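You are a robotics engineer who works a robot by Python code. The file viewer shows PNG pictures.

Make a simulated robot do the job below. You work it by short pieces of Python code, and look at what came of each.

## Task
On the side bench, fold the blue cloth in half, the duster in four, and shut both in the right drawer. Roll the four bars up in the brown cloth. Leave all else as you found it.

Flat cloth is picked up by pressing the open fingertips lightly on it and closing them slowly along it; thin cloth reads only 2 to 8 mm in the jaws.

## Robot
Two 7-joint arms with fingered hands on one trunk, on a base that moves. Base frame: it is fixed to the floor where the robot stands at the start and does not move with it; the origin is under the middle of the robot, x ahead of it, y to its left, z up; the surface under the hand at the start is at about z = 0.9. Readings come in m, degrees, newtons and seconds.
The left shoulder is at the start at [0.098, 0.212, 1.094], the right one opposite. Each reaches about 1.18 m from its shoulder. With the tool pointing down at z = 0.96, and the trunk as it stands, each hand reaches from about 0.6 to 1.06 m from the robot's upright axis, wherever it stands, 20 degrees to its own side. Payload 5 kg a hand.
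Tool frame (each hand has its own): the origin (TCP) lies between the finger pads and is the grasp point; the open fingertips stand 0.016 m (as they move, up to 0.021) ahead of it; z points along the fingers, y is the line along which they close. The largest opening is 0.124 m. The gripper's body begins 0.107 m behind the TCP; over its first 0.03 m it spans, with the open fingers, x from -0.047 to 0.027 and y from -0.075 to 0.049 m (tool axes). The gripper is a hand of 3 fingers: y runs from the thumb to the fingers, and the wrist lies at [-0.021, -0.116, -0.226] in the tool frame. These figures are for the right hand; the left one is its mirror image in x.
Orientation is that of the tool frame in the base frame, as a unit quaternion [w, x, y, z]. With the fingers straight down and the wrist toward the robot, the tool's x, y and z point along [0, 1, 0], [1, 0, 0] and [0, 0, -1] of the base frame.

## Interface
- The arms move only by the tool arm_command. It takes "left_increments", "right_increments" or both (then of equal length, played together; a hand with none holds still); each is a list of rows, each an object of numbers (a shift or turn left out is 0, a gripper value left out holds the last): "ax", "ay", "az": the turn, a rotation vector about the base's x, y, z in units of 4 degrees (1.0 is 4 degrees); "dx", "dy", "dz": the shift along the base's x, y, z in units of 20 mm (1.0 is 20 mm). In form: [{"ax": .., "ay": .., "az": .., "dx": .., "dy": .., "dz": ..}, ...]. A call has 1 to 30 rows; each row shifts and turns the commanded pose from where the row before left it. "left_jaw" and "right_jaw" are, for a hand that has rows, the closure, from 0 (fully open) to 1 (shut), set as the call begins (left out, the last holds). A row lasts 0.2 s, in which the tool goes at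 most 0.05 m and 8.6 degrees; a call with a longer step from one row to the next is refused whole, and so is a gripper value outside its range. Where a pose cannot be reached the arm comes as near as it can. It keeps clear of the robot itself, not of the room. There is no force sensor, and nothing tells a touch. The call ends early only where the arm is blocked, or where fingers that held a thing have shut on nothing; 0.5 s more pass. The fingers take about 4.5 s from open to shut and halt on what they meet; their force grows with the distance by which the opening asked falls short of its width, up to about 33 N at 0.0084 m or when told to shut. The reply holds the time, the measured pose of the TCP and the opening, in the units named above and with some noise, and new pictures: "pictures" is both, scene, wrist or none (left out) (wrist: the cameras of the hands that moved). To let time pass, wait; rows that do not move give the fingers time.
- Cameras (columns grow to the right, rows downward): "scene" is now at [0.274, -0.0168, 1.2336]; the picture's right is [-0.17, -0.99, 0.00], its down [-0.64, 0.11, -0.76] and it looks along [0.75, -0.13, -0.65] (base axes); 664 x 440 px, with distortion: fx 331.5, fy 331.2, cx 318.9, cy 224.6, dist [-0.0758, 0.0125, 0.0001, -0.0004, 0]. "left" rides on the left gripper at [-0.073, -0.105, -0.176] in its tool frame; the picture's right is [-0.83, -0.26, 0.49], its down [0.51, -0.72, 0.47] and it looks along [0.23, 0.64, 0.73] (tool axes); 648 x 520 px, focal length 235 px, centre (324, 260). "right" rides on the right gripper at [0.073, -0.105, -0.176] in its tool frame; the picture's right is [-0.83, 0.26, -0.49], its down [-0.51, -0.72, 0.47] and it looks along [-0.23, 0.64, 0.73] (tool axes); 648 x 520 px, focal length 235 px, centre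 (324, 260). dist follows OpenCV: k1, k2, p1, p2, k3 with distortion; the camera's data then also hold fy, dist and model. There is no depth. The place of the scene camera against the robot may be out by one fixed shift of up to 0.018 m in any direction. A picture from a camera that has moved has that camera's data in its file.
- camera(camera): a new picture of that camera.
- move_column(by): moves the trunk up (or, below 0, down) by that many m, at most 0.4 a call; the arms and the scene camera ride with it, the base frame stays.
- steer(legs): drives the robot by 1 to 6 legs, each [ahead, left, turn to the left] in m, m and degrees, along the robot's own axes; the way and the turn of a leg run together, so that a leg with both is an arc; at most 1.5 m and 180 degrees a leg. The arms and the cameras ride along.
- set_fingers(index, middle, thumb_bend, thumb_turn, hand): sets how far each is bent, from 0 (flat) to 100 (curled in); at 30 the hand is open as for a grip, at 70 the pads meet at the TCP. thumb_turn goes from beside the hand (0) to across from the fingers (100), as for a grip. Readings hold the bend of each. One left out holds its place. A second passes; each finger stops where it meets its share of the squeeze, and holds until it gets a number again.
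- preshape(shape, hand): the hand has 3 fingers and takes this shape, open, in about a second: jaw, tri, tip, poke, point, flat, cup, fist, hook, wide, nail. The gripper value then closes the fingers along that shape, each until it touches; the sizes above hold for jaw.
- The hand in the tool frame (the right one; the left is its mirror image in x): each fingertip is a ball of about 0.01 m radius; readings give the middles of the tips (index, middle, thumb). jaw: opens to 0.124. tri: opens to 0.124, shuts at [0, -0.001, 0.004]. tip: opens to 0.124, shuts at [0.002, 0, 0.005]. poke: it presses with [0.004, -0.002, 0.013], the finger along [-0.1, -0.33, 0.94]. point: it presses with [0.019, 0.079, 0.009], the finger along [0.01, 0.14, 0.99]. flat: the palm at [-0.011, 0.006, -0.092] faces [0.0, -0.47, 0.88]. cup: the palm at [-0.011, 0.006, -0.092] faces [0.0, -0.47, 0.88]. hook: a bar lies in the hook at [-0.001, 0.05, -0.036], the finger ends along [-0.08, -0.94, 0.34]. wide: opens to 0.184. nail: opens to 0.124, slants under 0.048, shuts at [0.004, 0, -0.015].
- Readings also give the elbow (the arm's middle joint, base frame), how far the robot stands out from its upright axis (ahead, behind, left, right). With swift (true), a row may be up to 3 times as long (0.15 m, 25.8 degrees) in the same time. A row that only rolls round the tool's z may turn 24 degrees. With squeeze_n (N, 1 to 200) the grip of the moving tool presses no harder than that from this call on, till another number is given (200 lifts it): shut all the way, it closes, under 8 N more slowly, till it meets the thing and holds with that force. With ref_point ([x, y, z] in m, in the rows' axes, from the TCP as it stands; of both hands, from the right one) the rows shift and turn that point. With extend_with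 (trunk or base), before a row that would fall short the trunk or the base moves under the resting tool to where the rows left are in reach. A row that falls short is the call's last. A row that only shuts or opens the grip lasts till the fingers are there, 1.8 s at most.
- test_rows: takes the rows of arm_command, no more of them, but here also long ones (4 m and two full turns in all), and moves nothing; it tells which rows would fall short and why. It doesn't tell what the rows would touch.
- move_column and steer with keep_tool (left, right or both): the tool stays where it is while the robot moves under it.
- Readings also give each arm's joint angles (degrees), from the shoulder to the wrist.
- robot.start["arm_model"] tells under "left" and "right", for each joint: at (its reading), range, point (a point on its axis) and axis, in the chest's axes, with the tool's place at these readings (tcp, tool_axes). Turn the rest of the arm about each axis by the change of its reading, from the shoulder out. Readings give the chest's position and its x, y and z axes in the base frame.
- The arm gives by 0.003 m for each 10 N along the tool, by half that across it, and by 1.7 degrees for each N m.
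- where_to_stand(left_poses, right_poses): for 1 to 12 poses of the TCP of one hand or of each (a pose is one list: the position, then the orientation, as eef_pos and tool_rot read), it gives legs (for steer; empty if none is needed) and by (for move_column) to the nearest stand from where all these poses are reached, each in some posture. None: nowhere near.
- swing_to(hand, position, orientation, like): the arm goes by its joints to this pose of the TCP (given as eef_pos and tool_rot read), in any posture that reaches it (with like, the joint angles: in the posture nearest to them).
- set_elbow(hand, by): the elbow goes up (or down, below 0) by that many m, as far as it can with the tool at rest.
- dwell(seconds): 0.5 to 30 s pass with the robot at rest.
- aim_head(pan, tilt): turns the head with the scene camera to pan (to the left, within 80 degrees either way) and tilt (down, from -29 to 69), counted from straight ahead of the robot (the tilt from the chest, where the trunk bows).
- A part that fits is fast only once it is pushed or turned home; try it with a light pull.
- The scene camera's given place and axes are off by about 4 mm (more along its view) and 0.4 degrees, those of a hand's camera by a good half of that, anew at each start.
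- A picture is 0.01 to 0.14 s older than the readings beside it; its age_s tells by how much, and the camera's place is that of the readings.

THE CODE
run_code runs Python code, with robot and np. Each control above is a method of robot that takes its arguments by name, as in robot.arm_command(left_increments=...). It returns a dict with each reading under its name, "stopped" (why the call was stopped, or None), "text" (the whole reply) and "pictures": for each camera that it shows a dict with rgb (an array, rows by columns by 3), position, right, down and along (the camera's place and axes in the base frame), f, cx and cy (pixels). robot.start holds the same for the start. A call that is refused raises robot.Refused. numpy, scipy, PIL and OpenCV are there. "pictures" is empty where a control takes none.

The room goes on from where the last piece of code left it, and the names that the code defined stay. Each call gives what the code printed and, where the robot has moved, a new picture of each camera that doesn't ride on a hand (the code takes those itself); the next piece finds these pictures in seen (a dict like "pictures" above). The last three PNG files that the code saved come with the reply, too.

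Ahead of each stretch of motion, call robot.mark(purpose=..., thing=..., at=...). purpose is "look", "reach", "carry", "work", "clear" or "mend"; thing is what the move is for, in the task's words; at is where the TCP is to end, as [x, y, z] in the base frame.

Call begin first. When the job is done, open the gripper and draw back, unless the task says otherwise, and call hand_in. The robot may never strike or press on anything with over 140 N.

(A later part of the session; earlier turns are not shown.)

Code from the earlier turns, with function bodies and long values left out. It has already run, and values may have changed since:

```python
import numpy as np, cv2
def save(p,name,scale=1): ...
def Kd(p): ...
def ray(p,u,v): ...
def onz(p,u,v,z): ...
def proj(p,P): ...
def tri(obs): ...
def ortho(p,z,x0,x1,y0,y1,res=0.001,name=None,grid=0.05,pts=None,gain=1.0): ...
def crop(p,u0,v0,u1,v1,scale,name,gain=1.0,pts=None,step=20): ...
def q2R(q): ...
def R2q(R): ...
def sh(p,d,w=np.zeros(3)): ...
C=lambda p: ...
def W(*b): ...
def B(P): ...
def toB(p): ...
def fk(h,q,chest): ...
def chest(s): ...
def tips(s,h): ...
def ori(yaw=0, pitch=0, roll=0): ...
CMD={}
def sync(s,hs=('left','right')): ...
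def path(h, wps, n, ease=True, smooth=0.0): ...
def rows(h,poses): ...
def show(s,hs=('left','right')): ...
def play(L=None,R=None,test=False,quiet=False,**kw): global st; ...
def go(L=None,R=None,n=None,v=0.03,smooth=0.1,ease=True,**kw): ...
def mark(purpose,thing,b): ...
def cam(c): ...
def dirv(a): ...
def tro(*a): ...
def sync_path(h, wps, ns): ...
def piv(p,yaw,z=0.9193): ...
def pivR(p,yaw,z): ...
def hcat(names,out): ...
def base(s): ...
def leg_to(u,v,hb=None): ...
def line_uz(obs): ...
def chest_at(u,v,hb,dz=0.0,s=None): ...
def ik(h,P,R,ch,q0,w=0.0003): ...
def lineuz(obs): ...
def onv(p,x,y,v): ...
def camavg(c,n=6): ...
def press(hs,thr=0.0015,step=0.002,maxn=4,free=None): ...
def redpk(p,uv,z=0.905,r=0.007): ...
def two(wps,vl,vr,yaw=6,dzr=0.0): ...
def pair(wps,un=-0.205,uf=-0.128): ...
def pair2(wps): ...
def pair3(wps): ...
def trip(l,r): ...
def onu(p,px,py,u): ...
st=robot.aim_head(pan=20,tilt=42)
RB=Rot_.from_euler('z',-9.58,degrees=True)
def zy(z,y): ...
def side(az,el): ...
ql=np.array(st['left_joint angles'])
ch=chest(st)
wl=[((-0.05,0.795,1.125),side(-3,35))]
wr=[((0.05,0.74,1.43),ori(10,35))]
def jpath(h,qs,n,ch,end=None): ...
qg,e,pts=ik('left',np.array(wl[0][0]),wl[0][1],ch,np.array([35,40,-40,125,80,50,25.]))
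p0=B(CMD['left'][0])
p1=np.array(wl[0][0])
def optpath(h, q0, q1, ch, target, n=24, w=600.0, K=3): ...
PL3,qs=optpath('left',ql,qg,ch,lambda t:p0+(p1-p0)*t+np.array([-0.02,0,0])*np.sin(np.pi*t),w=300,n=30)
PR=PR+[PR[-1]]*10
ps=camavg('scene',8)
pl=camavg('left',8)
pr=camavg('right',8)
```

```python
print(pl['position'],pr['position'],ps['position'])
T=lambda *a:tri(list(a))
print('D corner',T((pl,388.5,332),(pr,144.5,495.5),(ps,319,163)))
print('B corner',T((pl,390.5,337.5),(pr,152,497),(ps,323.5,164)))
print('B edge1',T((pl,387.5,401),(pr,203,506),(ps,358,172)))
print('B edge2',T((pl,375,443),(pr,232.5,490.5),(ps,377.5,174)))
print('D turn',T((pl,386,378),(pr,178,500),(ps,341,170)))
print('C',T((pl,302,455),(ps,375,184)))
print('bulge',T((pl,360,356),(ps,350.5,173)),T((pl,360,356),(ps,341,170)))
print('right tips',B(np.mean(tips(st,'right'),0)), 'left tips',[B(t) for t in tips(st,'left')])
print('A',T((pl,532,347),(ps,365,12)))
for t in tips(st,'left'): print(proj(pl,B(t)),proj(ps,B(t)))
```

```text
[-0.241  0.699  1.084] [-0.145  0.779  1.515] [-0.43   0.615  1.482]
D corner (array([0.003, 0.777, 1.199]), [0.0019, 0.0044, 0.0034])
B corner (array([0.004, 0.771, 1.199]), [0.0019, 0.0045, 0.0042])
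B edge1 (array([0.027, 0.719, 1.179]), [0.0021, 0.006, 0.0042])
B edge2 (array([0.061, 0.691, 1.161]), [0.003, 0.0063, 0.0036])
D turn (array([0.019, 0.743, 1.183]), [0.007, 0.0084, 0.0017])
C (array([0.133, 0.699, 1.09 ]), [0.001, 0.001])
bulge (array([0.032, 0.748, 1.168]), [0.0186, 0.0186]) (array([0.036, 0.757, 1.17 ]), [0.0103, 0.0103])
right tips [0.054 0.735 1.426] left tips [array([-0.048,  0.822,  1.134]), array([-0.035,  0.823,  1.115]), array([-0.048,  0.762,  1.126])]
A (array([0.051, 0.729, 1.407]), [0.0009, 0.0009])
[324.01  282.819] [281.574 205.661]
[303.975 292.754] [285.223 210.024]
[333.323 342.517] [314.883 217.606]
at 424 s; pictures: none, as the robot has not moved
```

```python
pl0=pl
R1=side(-5,62)
def tcp_for_thumb(Pth,R,half=0.034):
    M=(RB.inv()*R).as_matrix()
    return np.array(Pth)-M@np.array([0,-half,0.001])
P1=tcp_for_thumb((0.042,0.735,1.145),R1);print(P1)
q,e,pts=ik('left',P1,R1,ch,np.array(st['left_joint angles']));print(q,e,pts[3],pts[5])
go(L=[(P1,R1)],n=10,test=True)
```

```text
[0.044 0.769 1.144]
[ 40.327  25.622 -51.518  95.836  79.457  96.267  39.133] 3.877425074946388e-05 [-0.364  0.976  0.947] [-0.052  0.661  0.935]
every row is in reach
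left fingertips at the last pose, as now bent (base frame): [[0.619, 0.34, 1.152], [0.64, 0.336, 1.141], [0.61, 0.28, 1.147]]
at 424 s; pictures: scene
```

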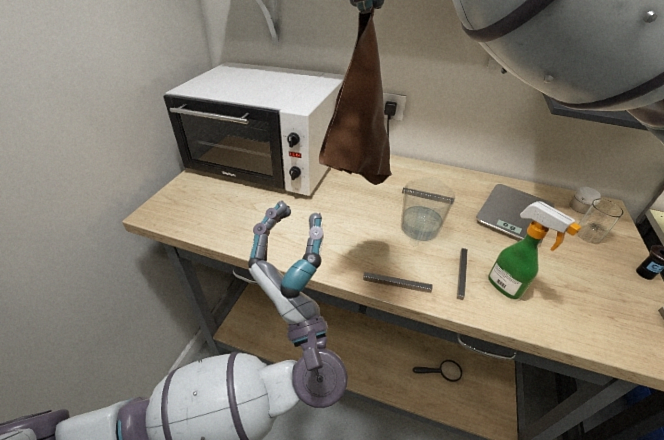

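```python
dz=np.array([0,0,0.08])
go(L=[(P1+dz,R1)],R=[((0.05,0.74,1.51),ori(10,38))],n=14,test=True)
q,e,pts=ik('right',np.array((0.05,0.74,1.51)),ori(10,38),ch,np.array(st['right_joint angles']));print(q,e,pts[3],pts[5])
```

```text
every row is in reach
left fingertips at the last pose, as now bent (base frame): [[0.619, 0.34, 1.233], [0.64, 0.336, 1.222], [0.61, 0.281, 1.227]]
right fingertips at the last pose, as now bent (base frame): [[0.622, 0.29, 1.507], [0.621, 0.263, 1.508], [0.615, 0.279, 1.504]]
[ 108.505   11.18   -56.239  112.434   27.376 -103.604   62.056] 5.445974916438925e-06 [-0.094  0.309  1.386] [-0.173  0.679  1.616]
at 424 s; pictures: scene
```

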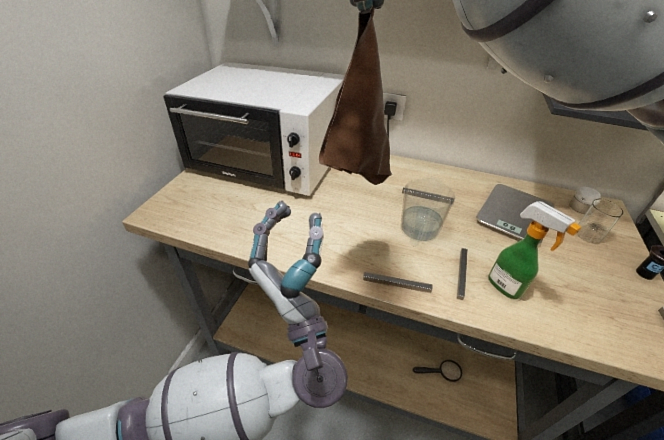

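```python
mark('reach','brown cloth',P1+dz)
PLa=path('left',[(P1+dz,R1)],14); PRa=path('right',[((0.05,0.74,1.51),ori(10,37))],10); PRa+= [PRa[-1]]*4
play(L=PLa,R=PRa,left_jaw=0.62)
ps=camavg('scene',6); pl=camavg('left',6); pr=camavg('right',6)
crop(ps,280,30,440,190,6,'a.png',2.0,step=10)
crop(pl,250,250,470,480,4.5,'b.png',2.5,step=10)
crop(pr,110,380,280,520,6,'c.png',2.4,step=10)
print([B(t) for t in tips(st,'left')])
```

```text
left B [0.044 0.767 1.225] err [-0.187 -2.144  0.583] deg 0.3 w 0.0465 q [42.0, 26.0, -47.8, 104.0, 81.2, 90.6, 31.2] elb [-0.352  0.98   0.955]
right B [0.051 0.738 1.51 ] err [ 1.174 -1.89   0.   ] deg 0.2 w 0.0 q [111.3, 12.5, -58.4, 111.8, 30.8, -102.6, 64.4] elb [-0.097  0.298  1.405]
[array([0.042, 0.799, 1.233]), array([0.064, 0.797, 1.222]), array([0.043, 0.733, 1.228])]
at 428 s; pictures: scene, a.png, b.png, c.png
```

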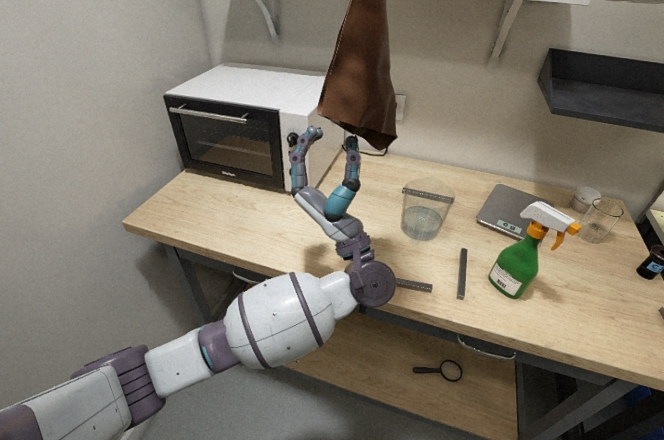

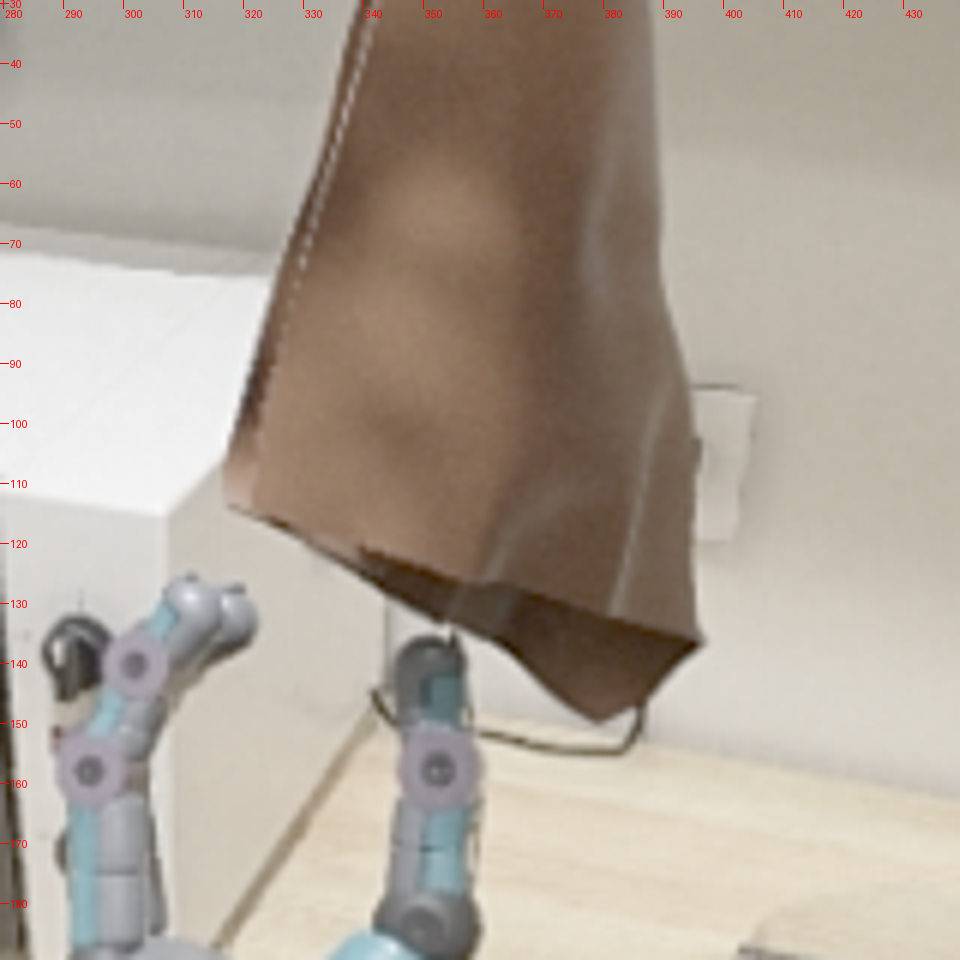

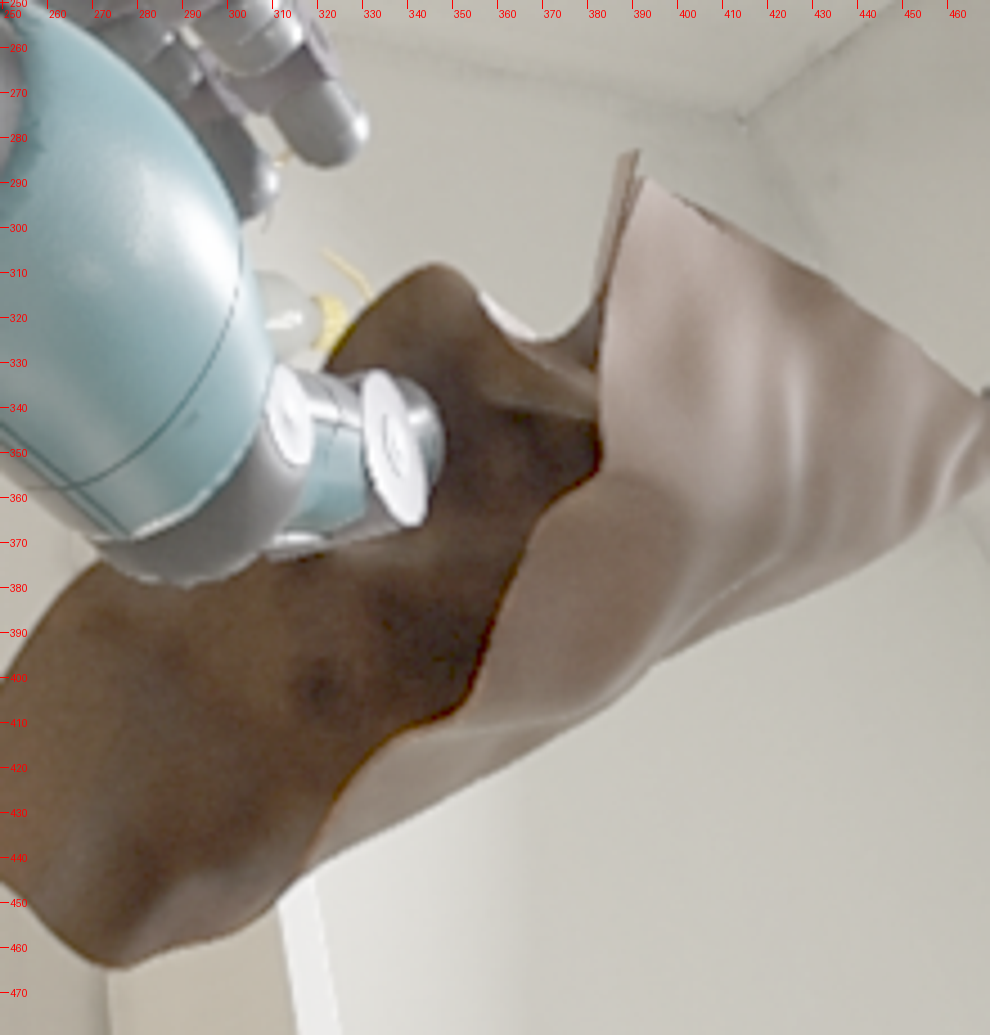

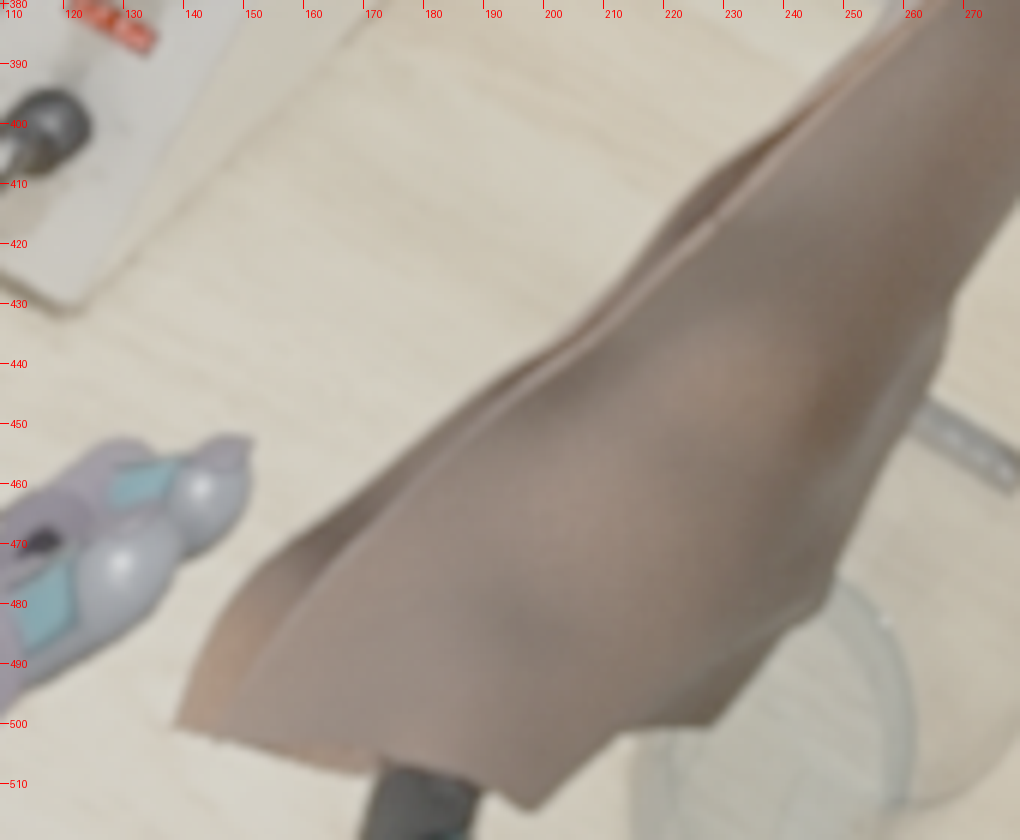

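```python
import copy
pl0s=dict(pl0); pl0s['position']=np.array(pl0['position'])+dz
print('D corner',T((pl,391,283),(pl0s,388.5,332)),T((pl,391,283),(ps,317,113.5)),T((pl,391,283),(pr,138.5,500.5)))
print('B corner',T((pl,392.5,289),(ps,321.5,114.5)))
print('B edge1',T((pl,382.5,354),(pl0s,387.5,401)),T((pl,382.5,354),(ps,359,126.5)))
print('B edge2',T((pl,352,408),(pl0s,375,443)),T((pl,352,408),(ps,381.5,132)))
print('bulge',T((pl,346,308),(pl0s,360,356)))
print('turn',T((pl,372,326),(pl0s,379,377.5)),T((pl,378,322),(pl0s,386,378)),T((pl,378,322),(ps,336,125)))
print('thumb',T((pl,337,347),(ps,351,141)),'index',T((pl,321.5,277),(ps,311,130),(pr,130,476)))
```

```text
D corner (array([0.003, 0.777, 1.281]), [0.0004, 0.0004]) (array([0.003, 0.777, 1.28 ]), [0.0, 0.0]) (array([0.004, 0.782, 1.284]), [0.0027, 0.0027])
B corner (array([0.004, 0.771, 1.28 ]), [0.0001, 0.0001])
B edge1 (array([0.023, 0.718, 1.258]), [0.0009, 0.0009]) (array([0.025, 0.719, 1.26 ]), [0.0004, 0.0004])
B edge2 (array([0.057, 0.689, 1.242]), [0.0009, 0.0009]) (array([0.058, 0.689, 1.242]), [0.0004, 0.0004])
bulge (array([0.043, 0.77 , 1.253]), [0.0003, 0.0003])
turn (array([0.023, 0.741, 1.258]), [0.0019, 0.0019]) (array([0.018, 0.74 , 1.262]), [0.0043, 0.0043]) (array([0.018, 0.748, 1.261]), [0.004, 0.004])
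thumb (array([0.039, 0.732, 1.227]), [0.0008, 0.0008]) index (array([0.043, 0.805, 1.232]), [0.0015, 0.0019, 0.0032])
at 428 s; pictures: none, as the robot has not moved
```

```python
Pa=tcp_for_thumb((0.052,0.735,1.283),R1); Pb=tcp_for_thumb((0.022,0.787,1.297),R1)
mark('reach','brown cloth',Pb)
go(L=[(Pa,R1),(Pb,R1)],n=14,smooth=0.05)
def look3(n=5,bs=(250,30,440,190),bl=(250,220,470,480),br=(70,360,280,520)):
    global ps,pl,pr
    ps=camavg('scene',n); pl=camavg('left',n); pr=camavg('right',n)
    for p,b,nm,g in ((ps,bs,'a.png',2.0),(pl,bl,'b.png',2.3),(pr,br,'c.png',2.2)):
        crop(p,*b,round(1000/max(b[2]-b[0],b[3]-b[1]),1),nm,g,step=10 if b[2]-b[0]<260 else 20)
look3()
print([B(t) for t in tips(st,'left')])
```

```text
left B [0.025 0.82  1.296] err [ 0.404 -1.034  0.183] deg 0.3 w 0.0465 q [42.3, 32.7, -43.5, 114.0, 87.4, 87.4, 26.1] elb [-0.36   1.032  0.98 ]
[array([0.023, 0.853, 1.304]), array([0.045, 0.85 , 1.293]), array([0.023, 0.786, 1.299])]
at 432 s; pictures: scene, a.png, b.png, c.png
```

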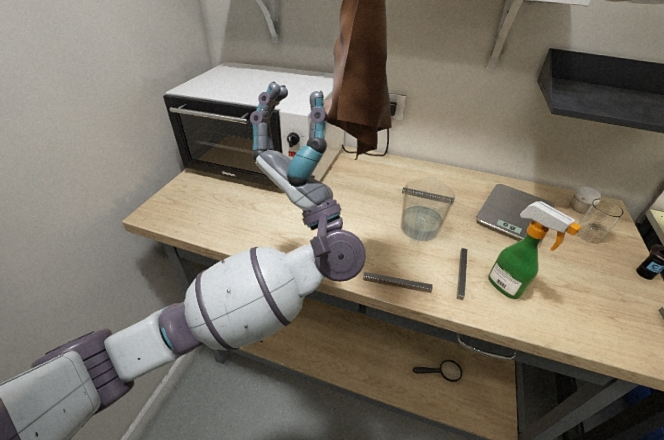

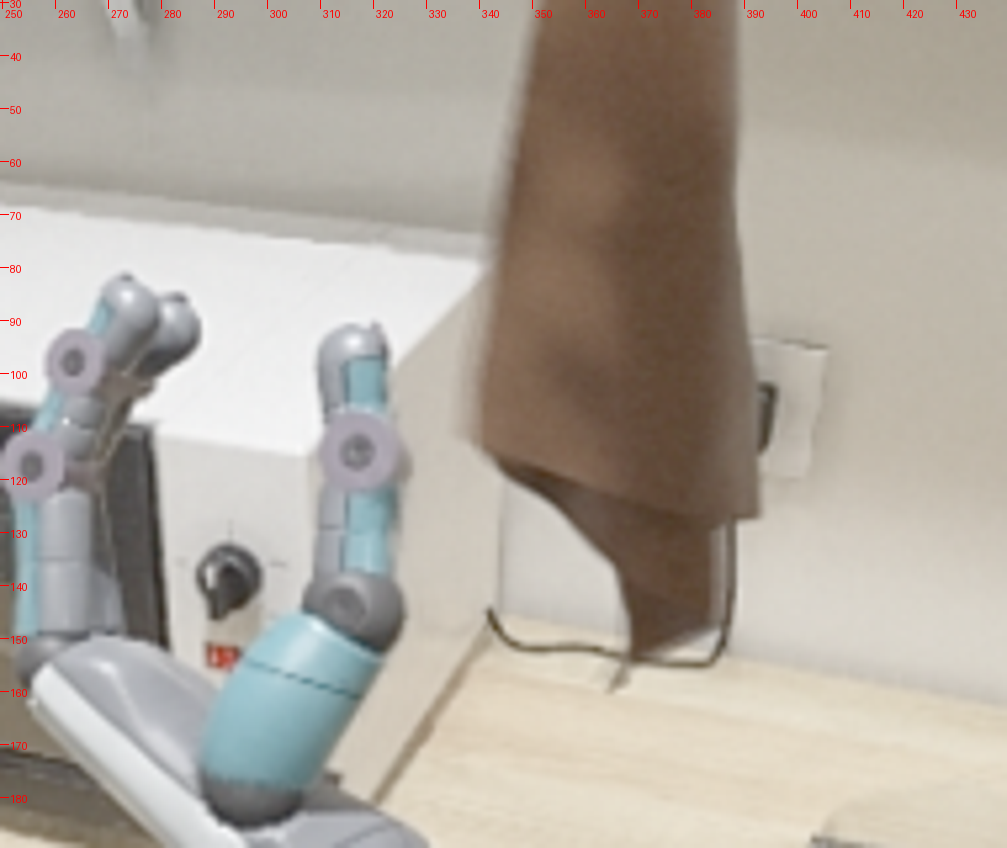

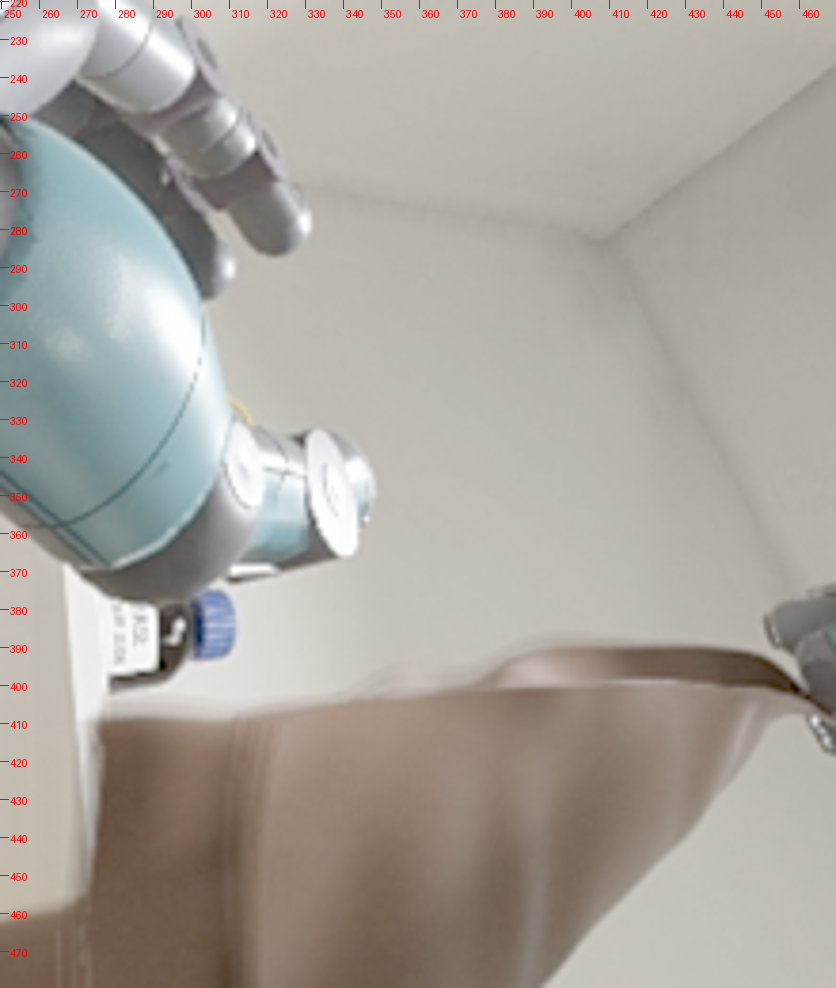

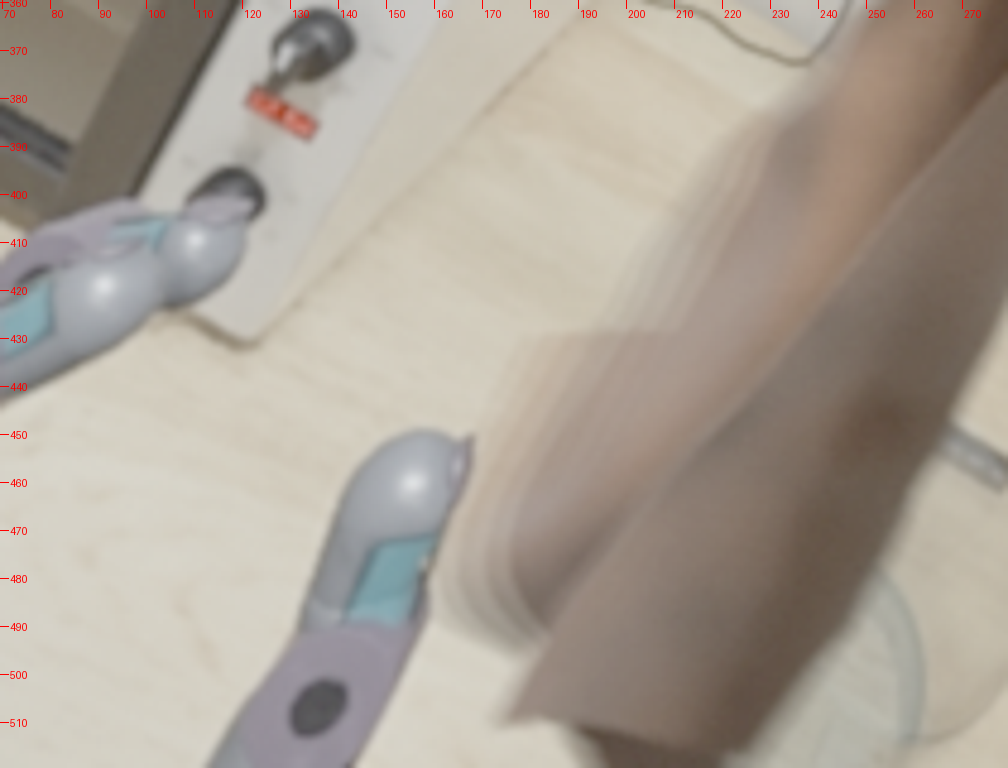

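```python
st=robot.dwell(seconds=2.0)
look3(bs=(280,0,440,180),bl=(230,300,480,520),br=(110,320,330,520))
```

```text
at 437 s; pictures: scene, a.png, b.png, c.png
```

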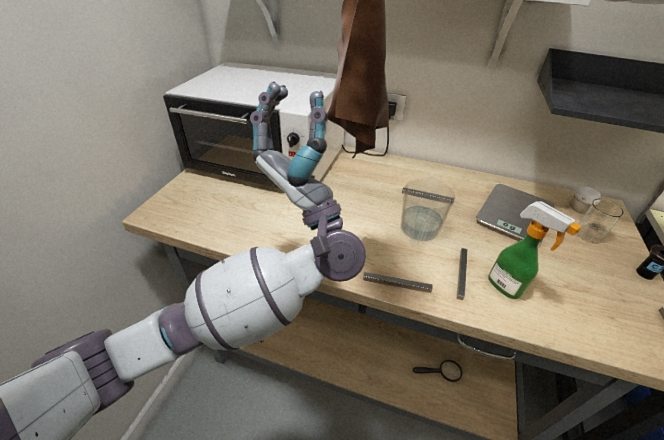

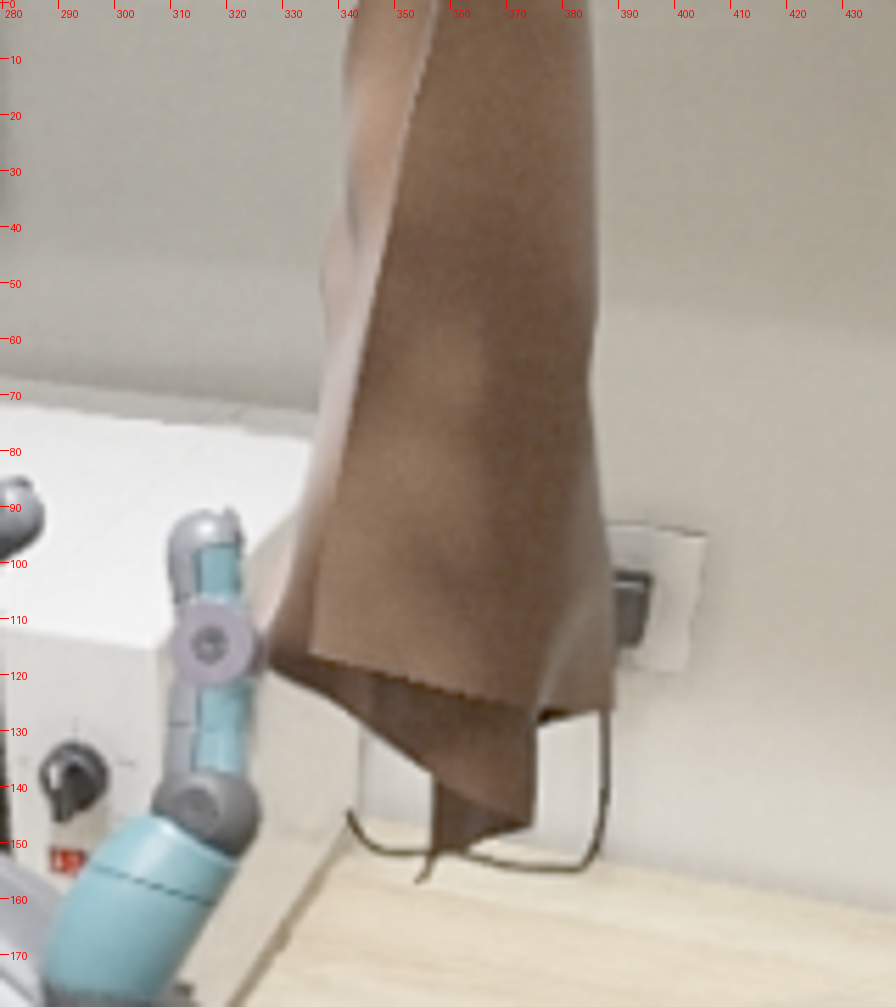

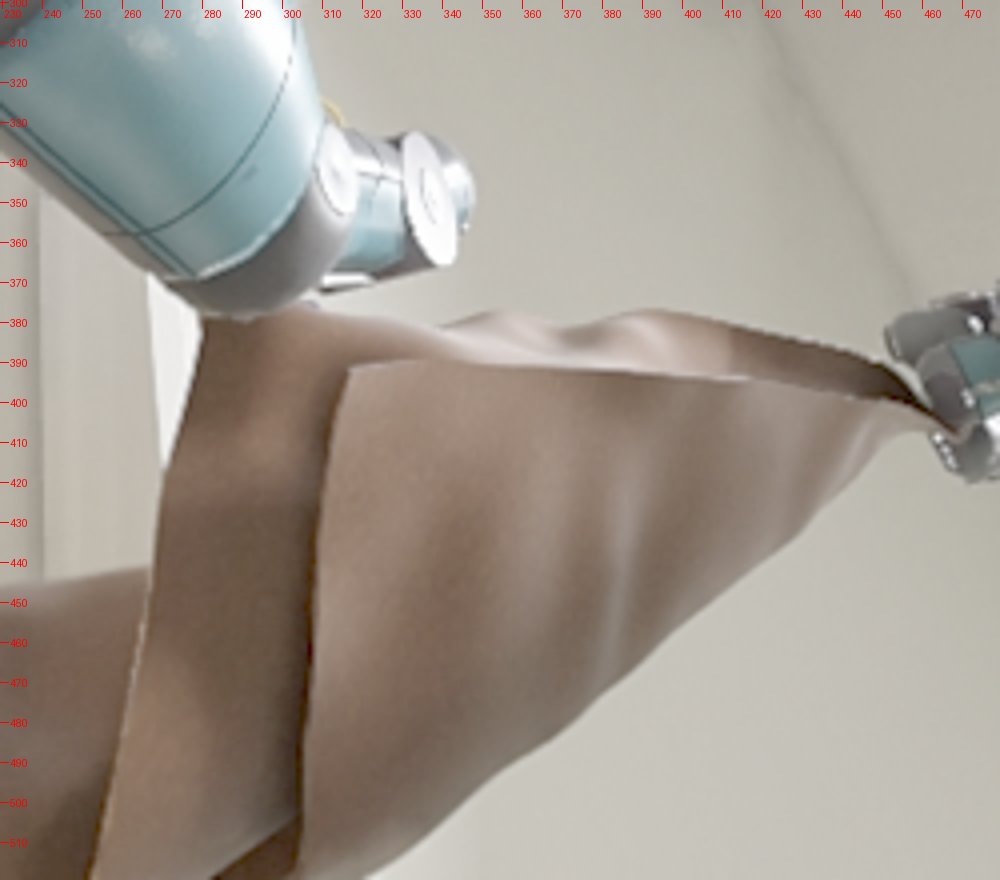

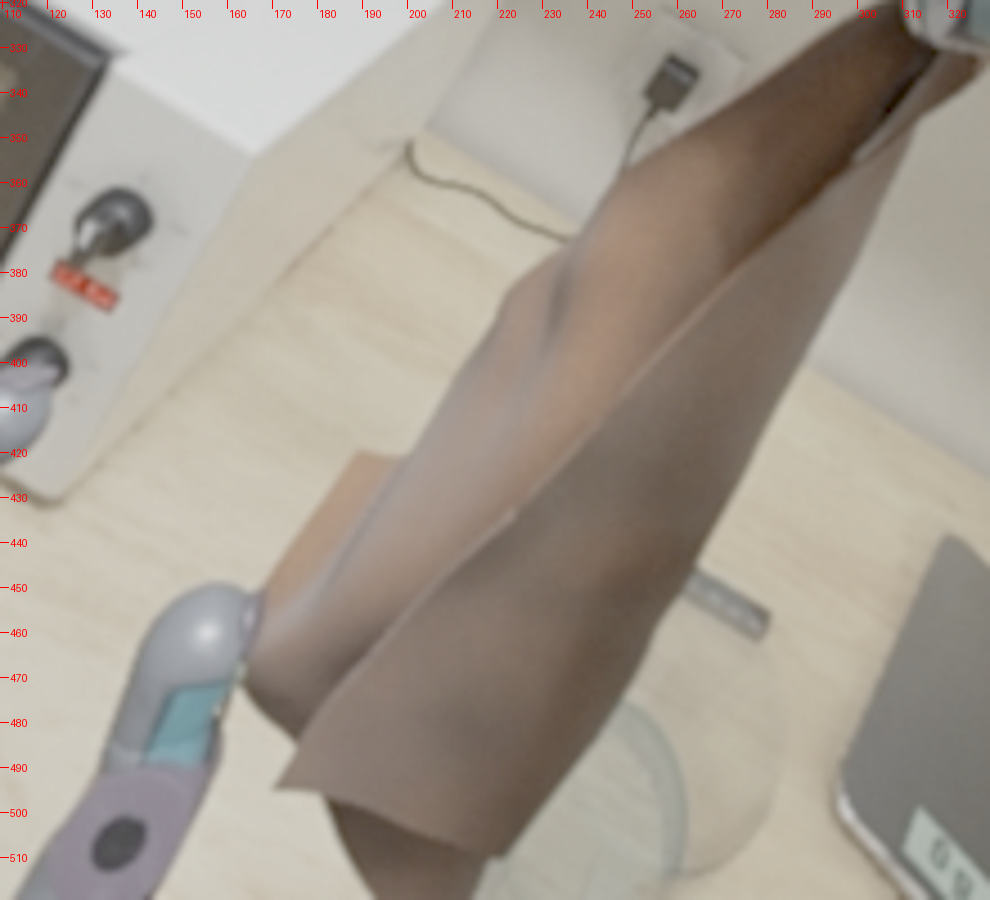

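```python
print('B corner',T((pl,317,391),(ps,335,116)),T((pl,317,391),(pr,170,495)))
print('B edge1',T((ps,375.5,126),(pr,220,510)))
print('fold',T((ps,326,117),(pr,163,470)))
for z in (1.26,1.27,1.28,1.29,1.30):
    P=onz(pr,189,420,z); print(z,P,np.linalg.norm(P-[0.054,0.735,1.5]),proj(ps,P),proj(pl,P))
for z in (1.35,1.37,1.39):
    P=onz(pr,222,385,z); print('hem',z,P,proj(ps,P),proj(pl,P))
print('hem mid',T((pr,222,385),(ps,337,48),(pl,355,377)))
print('hem up',T((pr,249,357),(pl,392,377)))
print('C',T((ps,357,152),(pl,200,450)))
save(pl,'a.png',1.5)
```

```text
B corner (array([0.02 , 0.755, 1.273]), [0.0001, 0.0001]) (array([0.022, 0.759, 1.274]), [0.0036, 0.0036])
B edge1 (array([0.043, 0.702, 1.254]), [0.0048, 0.0048])
fold (array([0.046, 0.78 , 1.256]), [0.0018, 0.0018])
1.26 [0.1  0.79 1.26] 0.25048737655192643 [329.929 101.929] [255.275 373.73 ]
1.27 [0.092 0.79  1.27 ] 0.23951876108607756 [328.806  97.786] [268.465 370.764]
1.28 [0.085 0.789 1.28 ] 0.22871134591556944 [327.634  93.466] [281.589 367.814]
1.29 [0.077 0.789 1.29 ] 0.2180890972212317 [326.41   88.958] [294.648 364.879]
1.3 [0.07  0.789 1.3  ] 0.207680429123669 [325.13   84.251] [307.642 361.957]
hem 1.35 [0.083 0.779 1.35 ] [334.493  48.873] [343.379 372.66 ]
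hem 1.37 [0.064 0.779 1.37 ] [330.68   37.269] [368.373 365.543]
hem 1.39 [0.044 0.779 1.39 ] [326.414  24.341] [393.592 358.362]
hem mid (array([0.076, 0.775, 1.356]), [0.0046, 0.0029, 0.0032])
hem up (array([0.073, 0.769, 1.409]), [0.0024, 0.0024])
C (array([0.047, 0.731, 1.206]), [0.0079, 0.0079])
at 437 s; pictures: a.png
```

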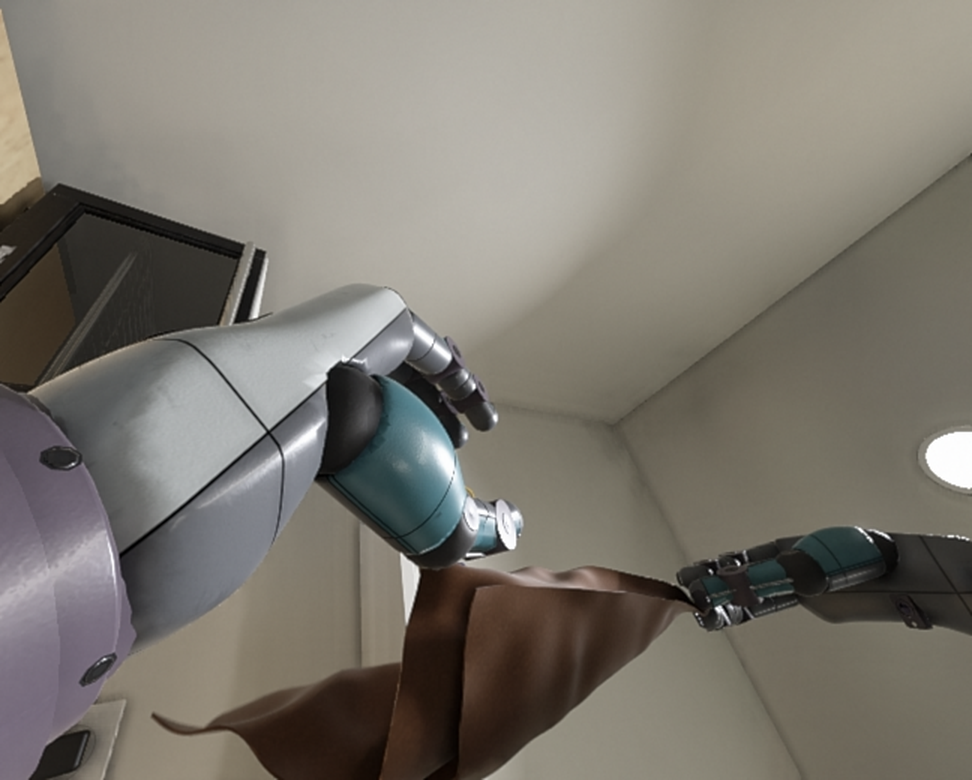

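```python
ql=np.array(st['left_joint angles']);qr=np.array(st['right_joint angles'])
for az in (-55,-70,-85):
  for el in (0,12):
    q,e,pts=ik('left',np.array((0.02,0.80,1.19)),side(az,el),ch,ql);print(az,el,np.round(q),round(e,4),pts[3],pts[5])
for yaw in (70,85,100):
    q,e,pts=ik('right',np.array((0.06,0.74,1.41)),ori(yaw,37),ch,qr);print(yaw,np.round(q),round(e,4),pts[3],pts[5])
Lpre=(np.array((-0.02,0.89,1.175)),side(-68,10))
go(L=[Lpre],R=[((0.06,0.74,1.41),ori(85,37))],n=20,test=True)
```

```text
-55 0 [ 48.  78. -55. 135. 147.  37.  13.] 0.0001 [-0.483  1.255  1.241] [-0.204  0.918  1.169]
-55 12 [ 41.  73. -52. 131. 127.  40.  32.] 0.0001 [-0.48   1.244  1.201] [-0.199  0.911  1.122]
-70 0 [ 48.  80. -52. 127. 124.  16.  38.] 0.0001 [-0.492  1.259  1.256] [-0.166  0.972  1.169]
-70 12 [ 42.  75. -50. 125. 100.  24.  64.] 0.0001 [-0.487  1.25   1.219] [-0.163  0.963  1.122]
-85 0 [ 76.  80. -80. 118.  46.  17. 119.] 0.0004 [-0.465  1.259  1.287] [-0.115  1.014  1.168]
-85 12 [ 63.  77. -71. 116.  56.  26. 113.] 0.0002 [-0.458  1.252  1.253] [-0.114  1.005  1.122]
70 [ 82.  15. -33. 105.  73. -68.  -0.] 0.0001 [-0.127  0.265  1.181] [0.002 0.518 1.52 ]
85 [ 79.   5. -22.  96.  82. -81. -18.] 0.0001 [-0.126  0.342  1.156] [0.061 0.511 1.52 ]
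100 [ 80.  -2. -15.  85.  89. -93. -31.] 0.0001 [-0.121  0.401  1.168] [0.121 0.519 1.52 ]
every row is in reach
left fingertips at the last pose, as now bent (base frame): [[0.606, 0.445, 1.185], [0.606, 0.441, 1.161], [0.539, 0.431, 1.176]]
right fingertips at the last pose, as now bent (base frame): [[0.619, 0.287, 1.408], [0.645, 0.279, 1.408], [0.628, 0.277, 1.405]]
at 437 s; pictures: scene
```

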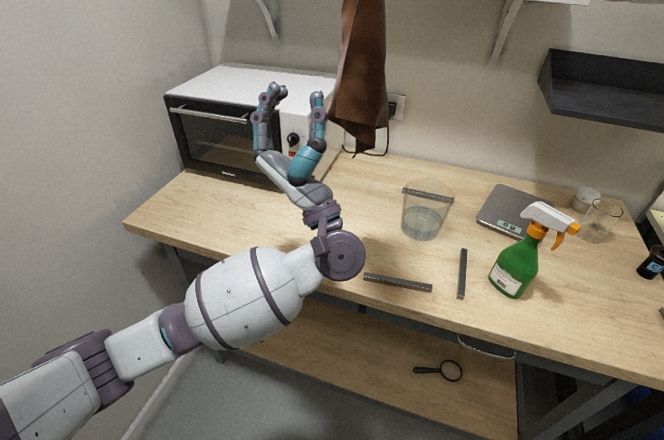

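```python
mark('reach','brown cloth',Lpre[0])
PLa=path('left',[Lpre],18); PRa=path('right',[((0.06,0.74,1.41),ori(85,37))],20)
PLa=PLa+[PLa[-1]]*10; PRa=[CMD['right']]*3+PRa+[PRa[-1]]*5
play(L=PLa,R=PRa)
look3(bs=(230,10,430,220),bl=(250,200,560,480),br=(110,320,330,520))
```

```text
left B [-0.02   0.889  1.176] err [-0.271 -1.381  0.9  ] deg 0.2 w 0.0465 q [30.0, 88.7, -45.7, 124.3, 85.5, 33.8, 82.0] elb [-0.538  1.271  1.31 ]
right B [0.06  0.738 1.41 ] err [ 0.397 -1.854  0.4  ] deg 0.3 w 0.0 q [90.0, 21.9, -44.1, 96.3, 100.0, -59.5, -18.7] elb [-0.123  0.218  1.243]
at 443 s; pictures: scene, a.png, b.png, c.png
```

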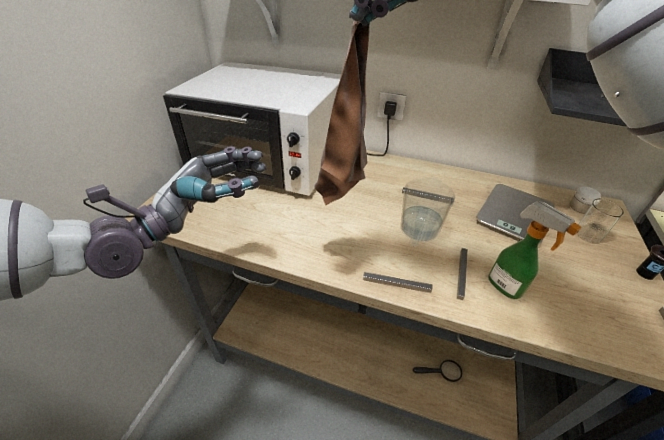

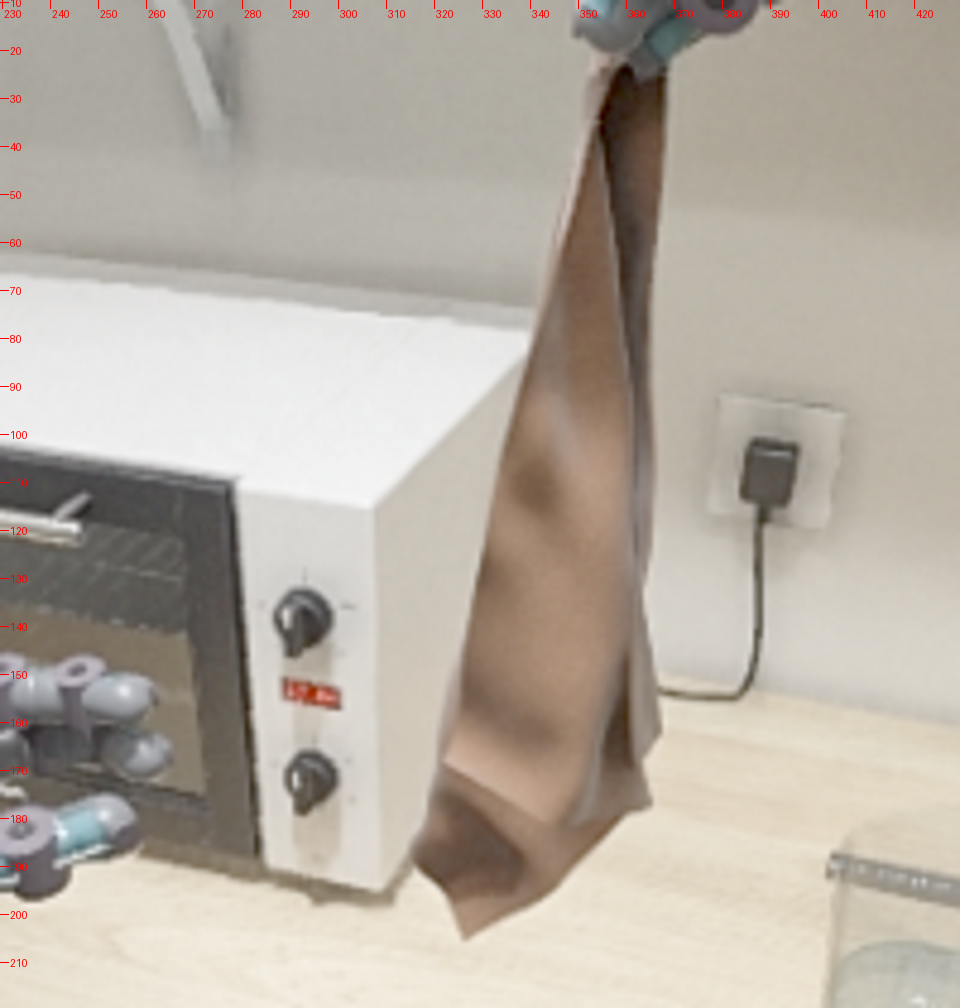

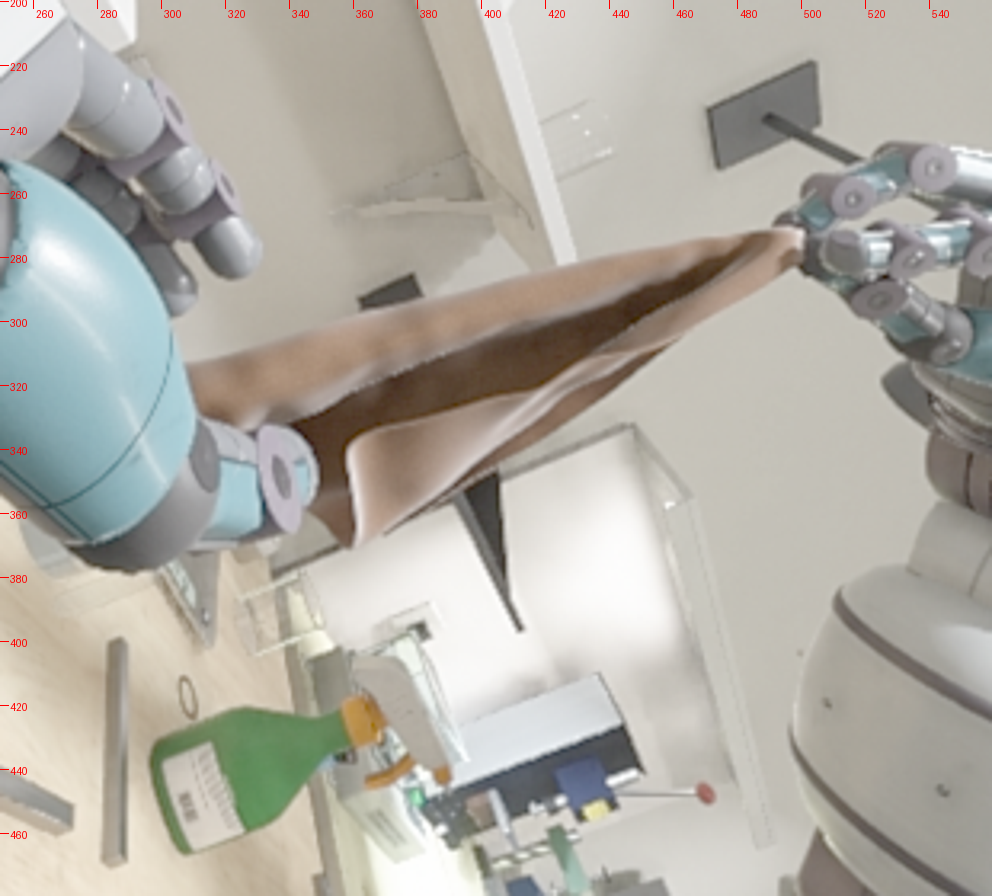

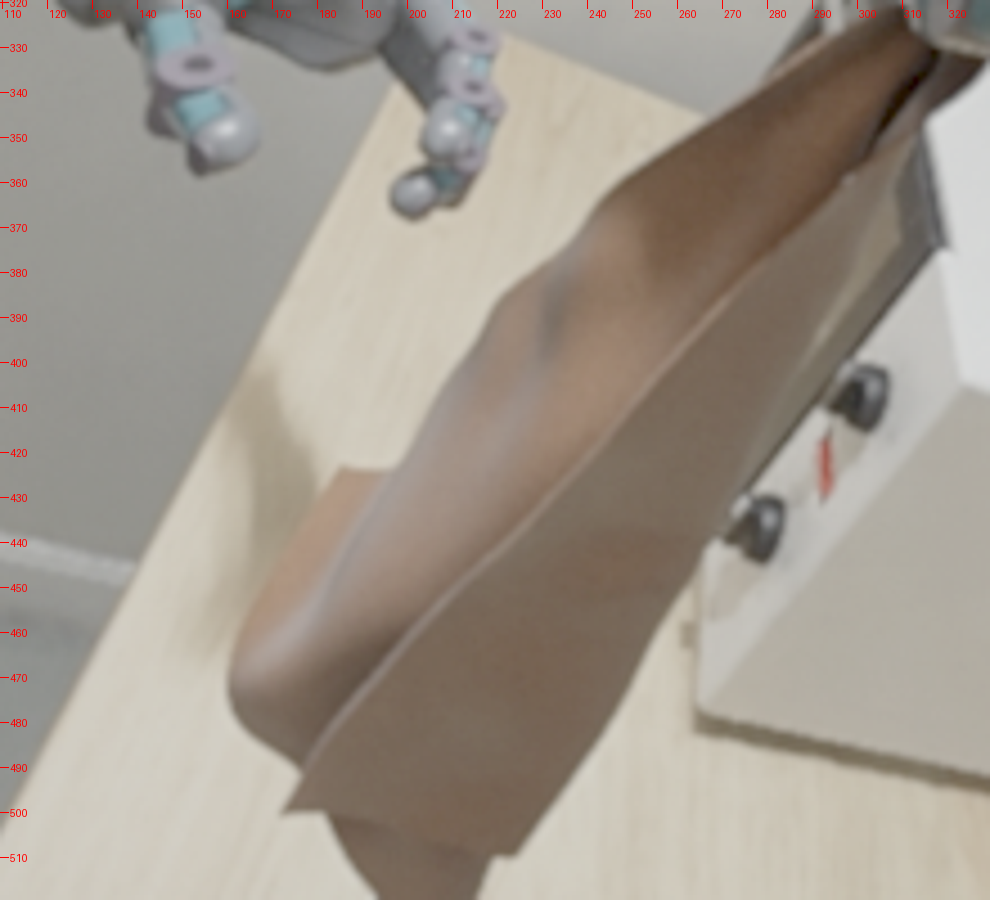

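```python
print('D corner',T((pl,359,337),(ps,321.5,168)),T((pl,359,337),(pr,185,423.5)),T((ps,321.5,168),(pr,185,423.5)))
print('fold',T((pl,361,370),(ps,346,181)),T((pr,160,470),(ps,346,181)))
print('hem',T((pl,413,322),(ps,332,115)),T((pl,385,328),(ps,325,148)))
# layer behind: left silhouette in the scene picture
for q in [(318,180),(316,188),(321,165),(325,150)]:
    for u in (0.05,0.07,0.09):
        P=onu(ps,*q,u); print(q,P,proj(pl,P))
print([B(t) for t in tips(st,'left')])
print('idx',T((pl,321.5,277),(ps,256,155)),'thumb',T((pl,337,347),(ps,252,180)))
```

```text
D corner (array([0.028, 0.779, 1.18 ]), [0.0069, 0.0069]) (array([0.022, 0.783, 1.183]), [0.0061, 0.0061]) (array([0.018, 0.777, 1.181]), [0.0026, 0.0026])
fold (array([0.02 , 0.732, 1.165]), [0.0029, 0.0029]) (array([0.013, 0.733, 1.169]), [0.0039, 0.0039])
hem (array([0.038, 0.764, 1.262]), [0.0038, 0.0038]) (array([0.031, 0.775, 1.216]), [0.0057, 0.0057])
(318, 180) [0.05  0.793 1.13 ] [315.378 337.01 ]
(318, 180) [0.07  0.8   1.115] [302.905 327.234]
(318, 180) [0.09  0.808 1.1  ] [291.529 318.317]
(316, 188) [0.05  0.797 1.11 ] [301.519 340.489]
(316, 188) [0.07  0.805 1.095] [289.134 330.695]
(316, 188) [0.09  0.812 1.079] [277.837 321.761]
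(321, 165) [0.05  0.787 1.163] [339.236 330.287]
(321, 165) [0.07  0.794 1.15 ] [326.589 320.529]
(321, 165) [0.09  0.802 1.137] [315.053 311.629]
(325, 150) [0.05  0.78  1.195] [362.165 324.786]
(325, 150) [0.07  0.787 1.183] [349.381 315.065]
(325, 150) [0.09  0.794 1.171] [337.721 306.198]
[array([0.011, 0.898, 1.185]), array([0.013, 0.893, 1.161]), array([-0.05 ,  0.873,  1.177])]
idx (array([0.015, 0.897, 1.182]), [0.0015, 0.0015]) thumb (array([-0.05 ,  0.869,  1.176]), [0.0006, 0.0006])
at 443 s; pictures: none, as the robot has not moved
```

```python
Rg=side(-80,10)
mark('reach','brown cloth',(0.019,0.757,1.197))
go(L=[((0.008,0.82,1.188),Rg),((0.019,0.757,1.197),Rg)],n=13,left_jaw=0.75)
look3(n=3,bs=(270,110,400,230),bl=(250,200,450,420),br=(110,370,280,520))
print([B(t) for t in tips(st,'left')])
```

```text
left B [0.019 0.756 1.198] err [-0.084 -1.415  0.5  ] deg 0.3 w 0.0319 q [37.6, 69.0, -39.6, 122.5, 70.8, 10.4, 90.3] elb [-0.474  1.232  1.172]
[array([0.045, 0.756, 1.206]), array([0.045, 0.752, 1.183]), array([-0.007,  0.748,  1.198])]
at 447 s; pictures: scene, a.png, b.png, c.png
```

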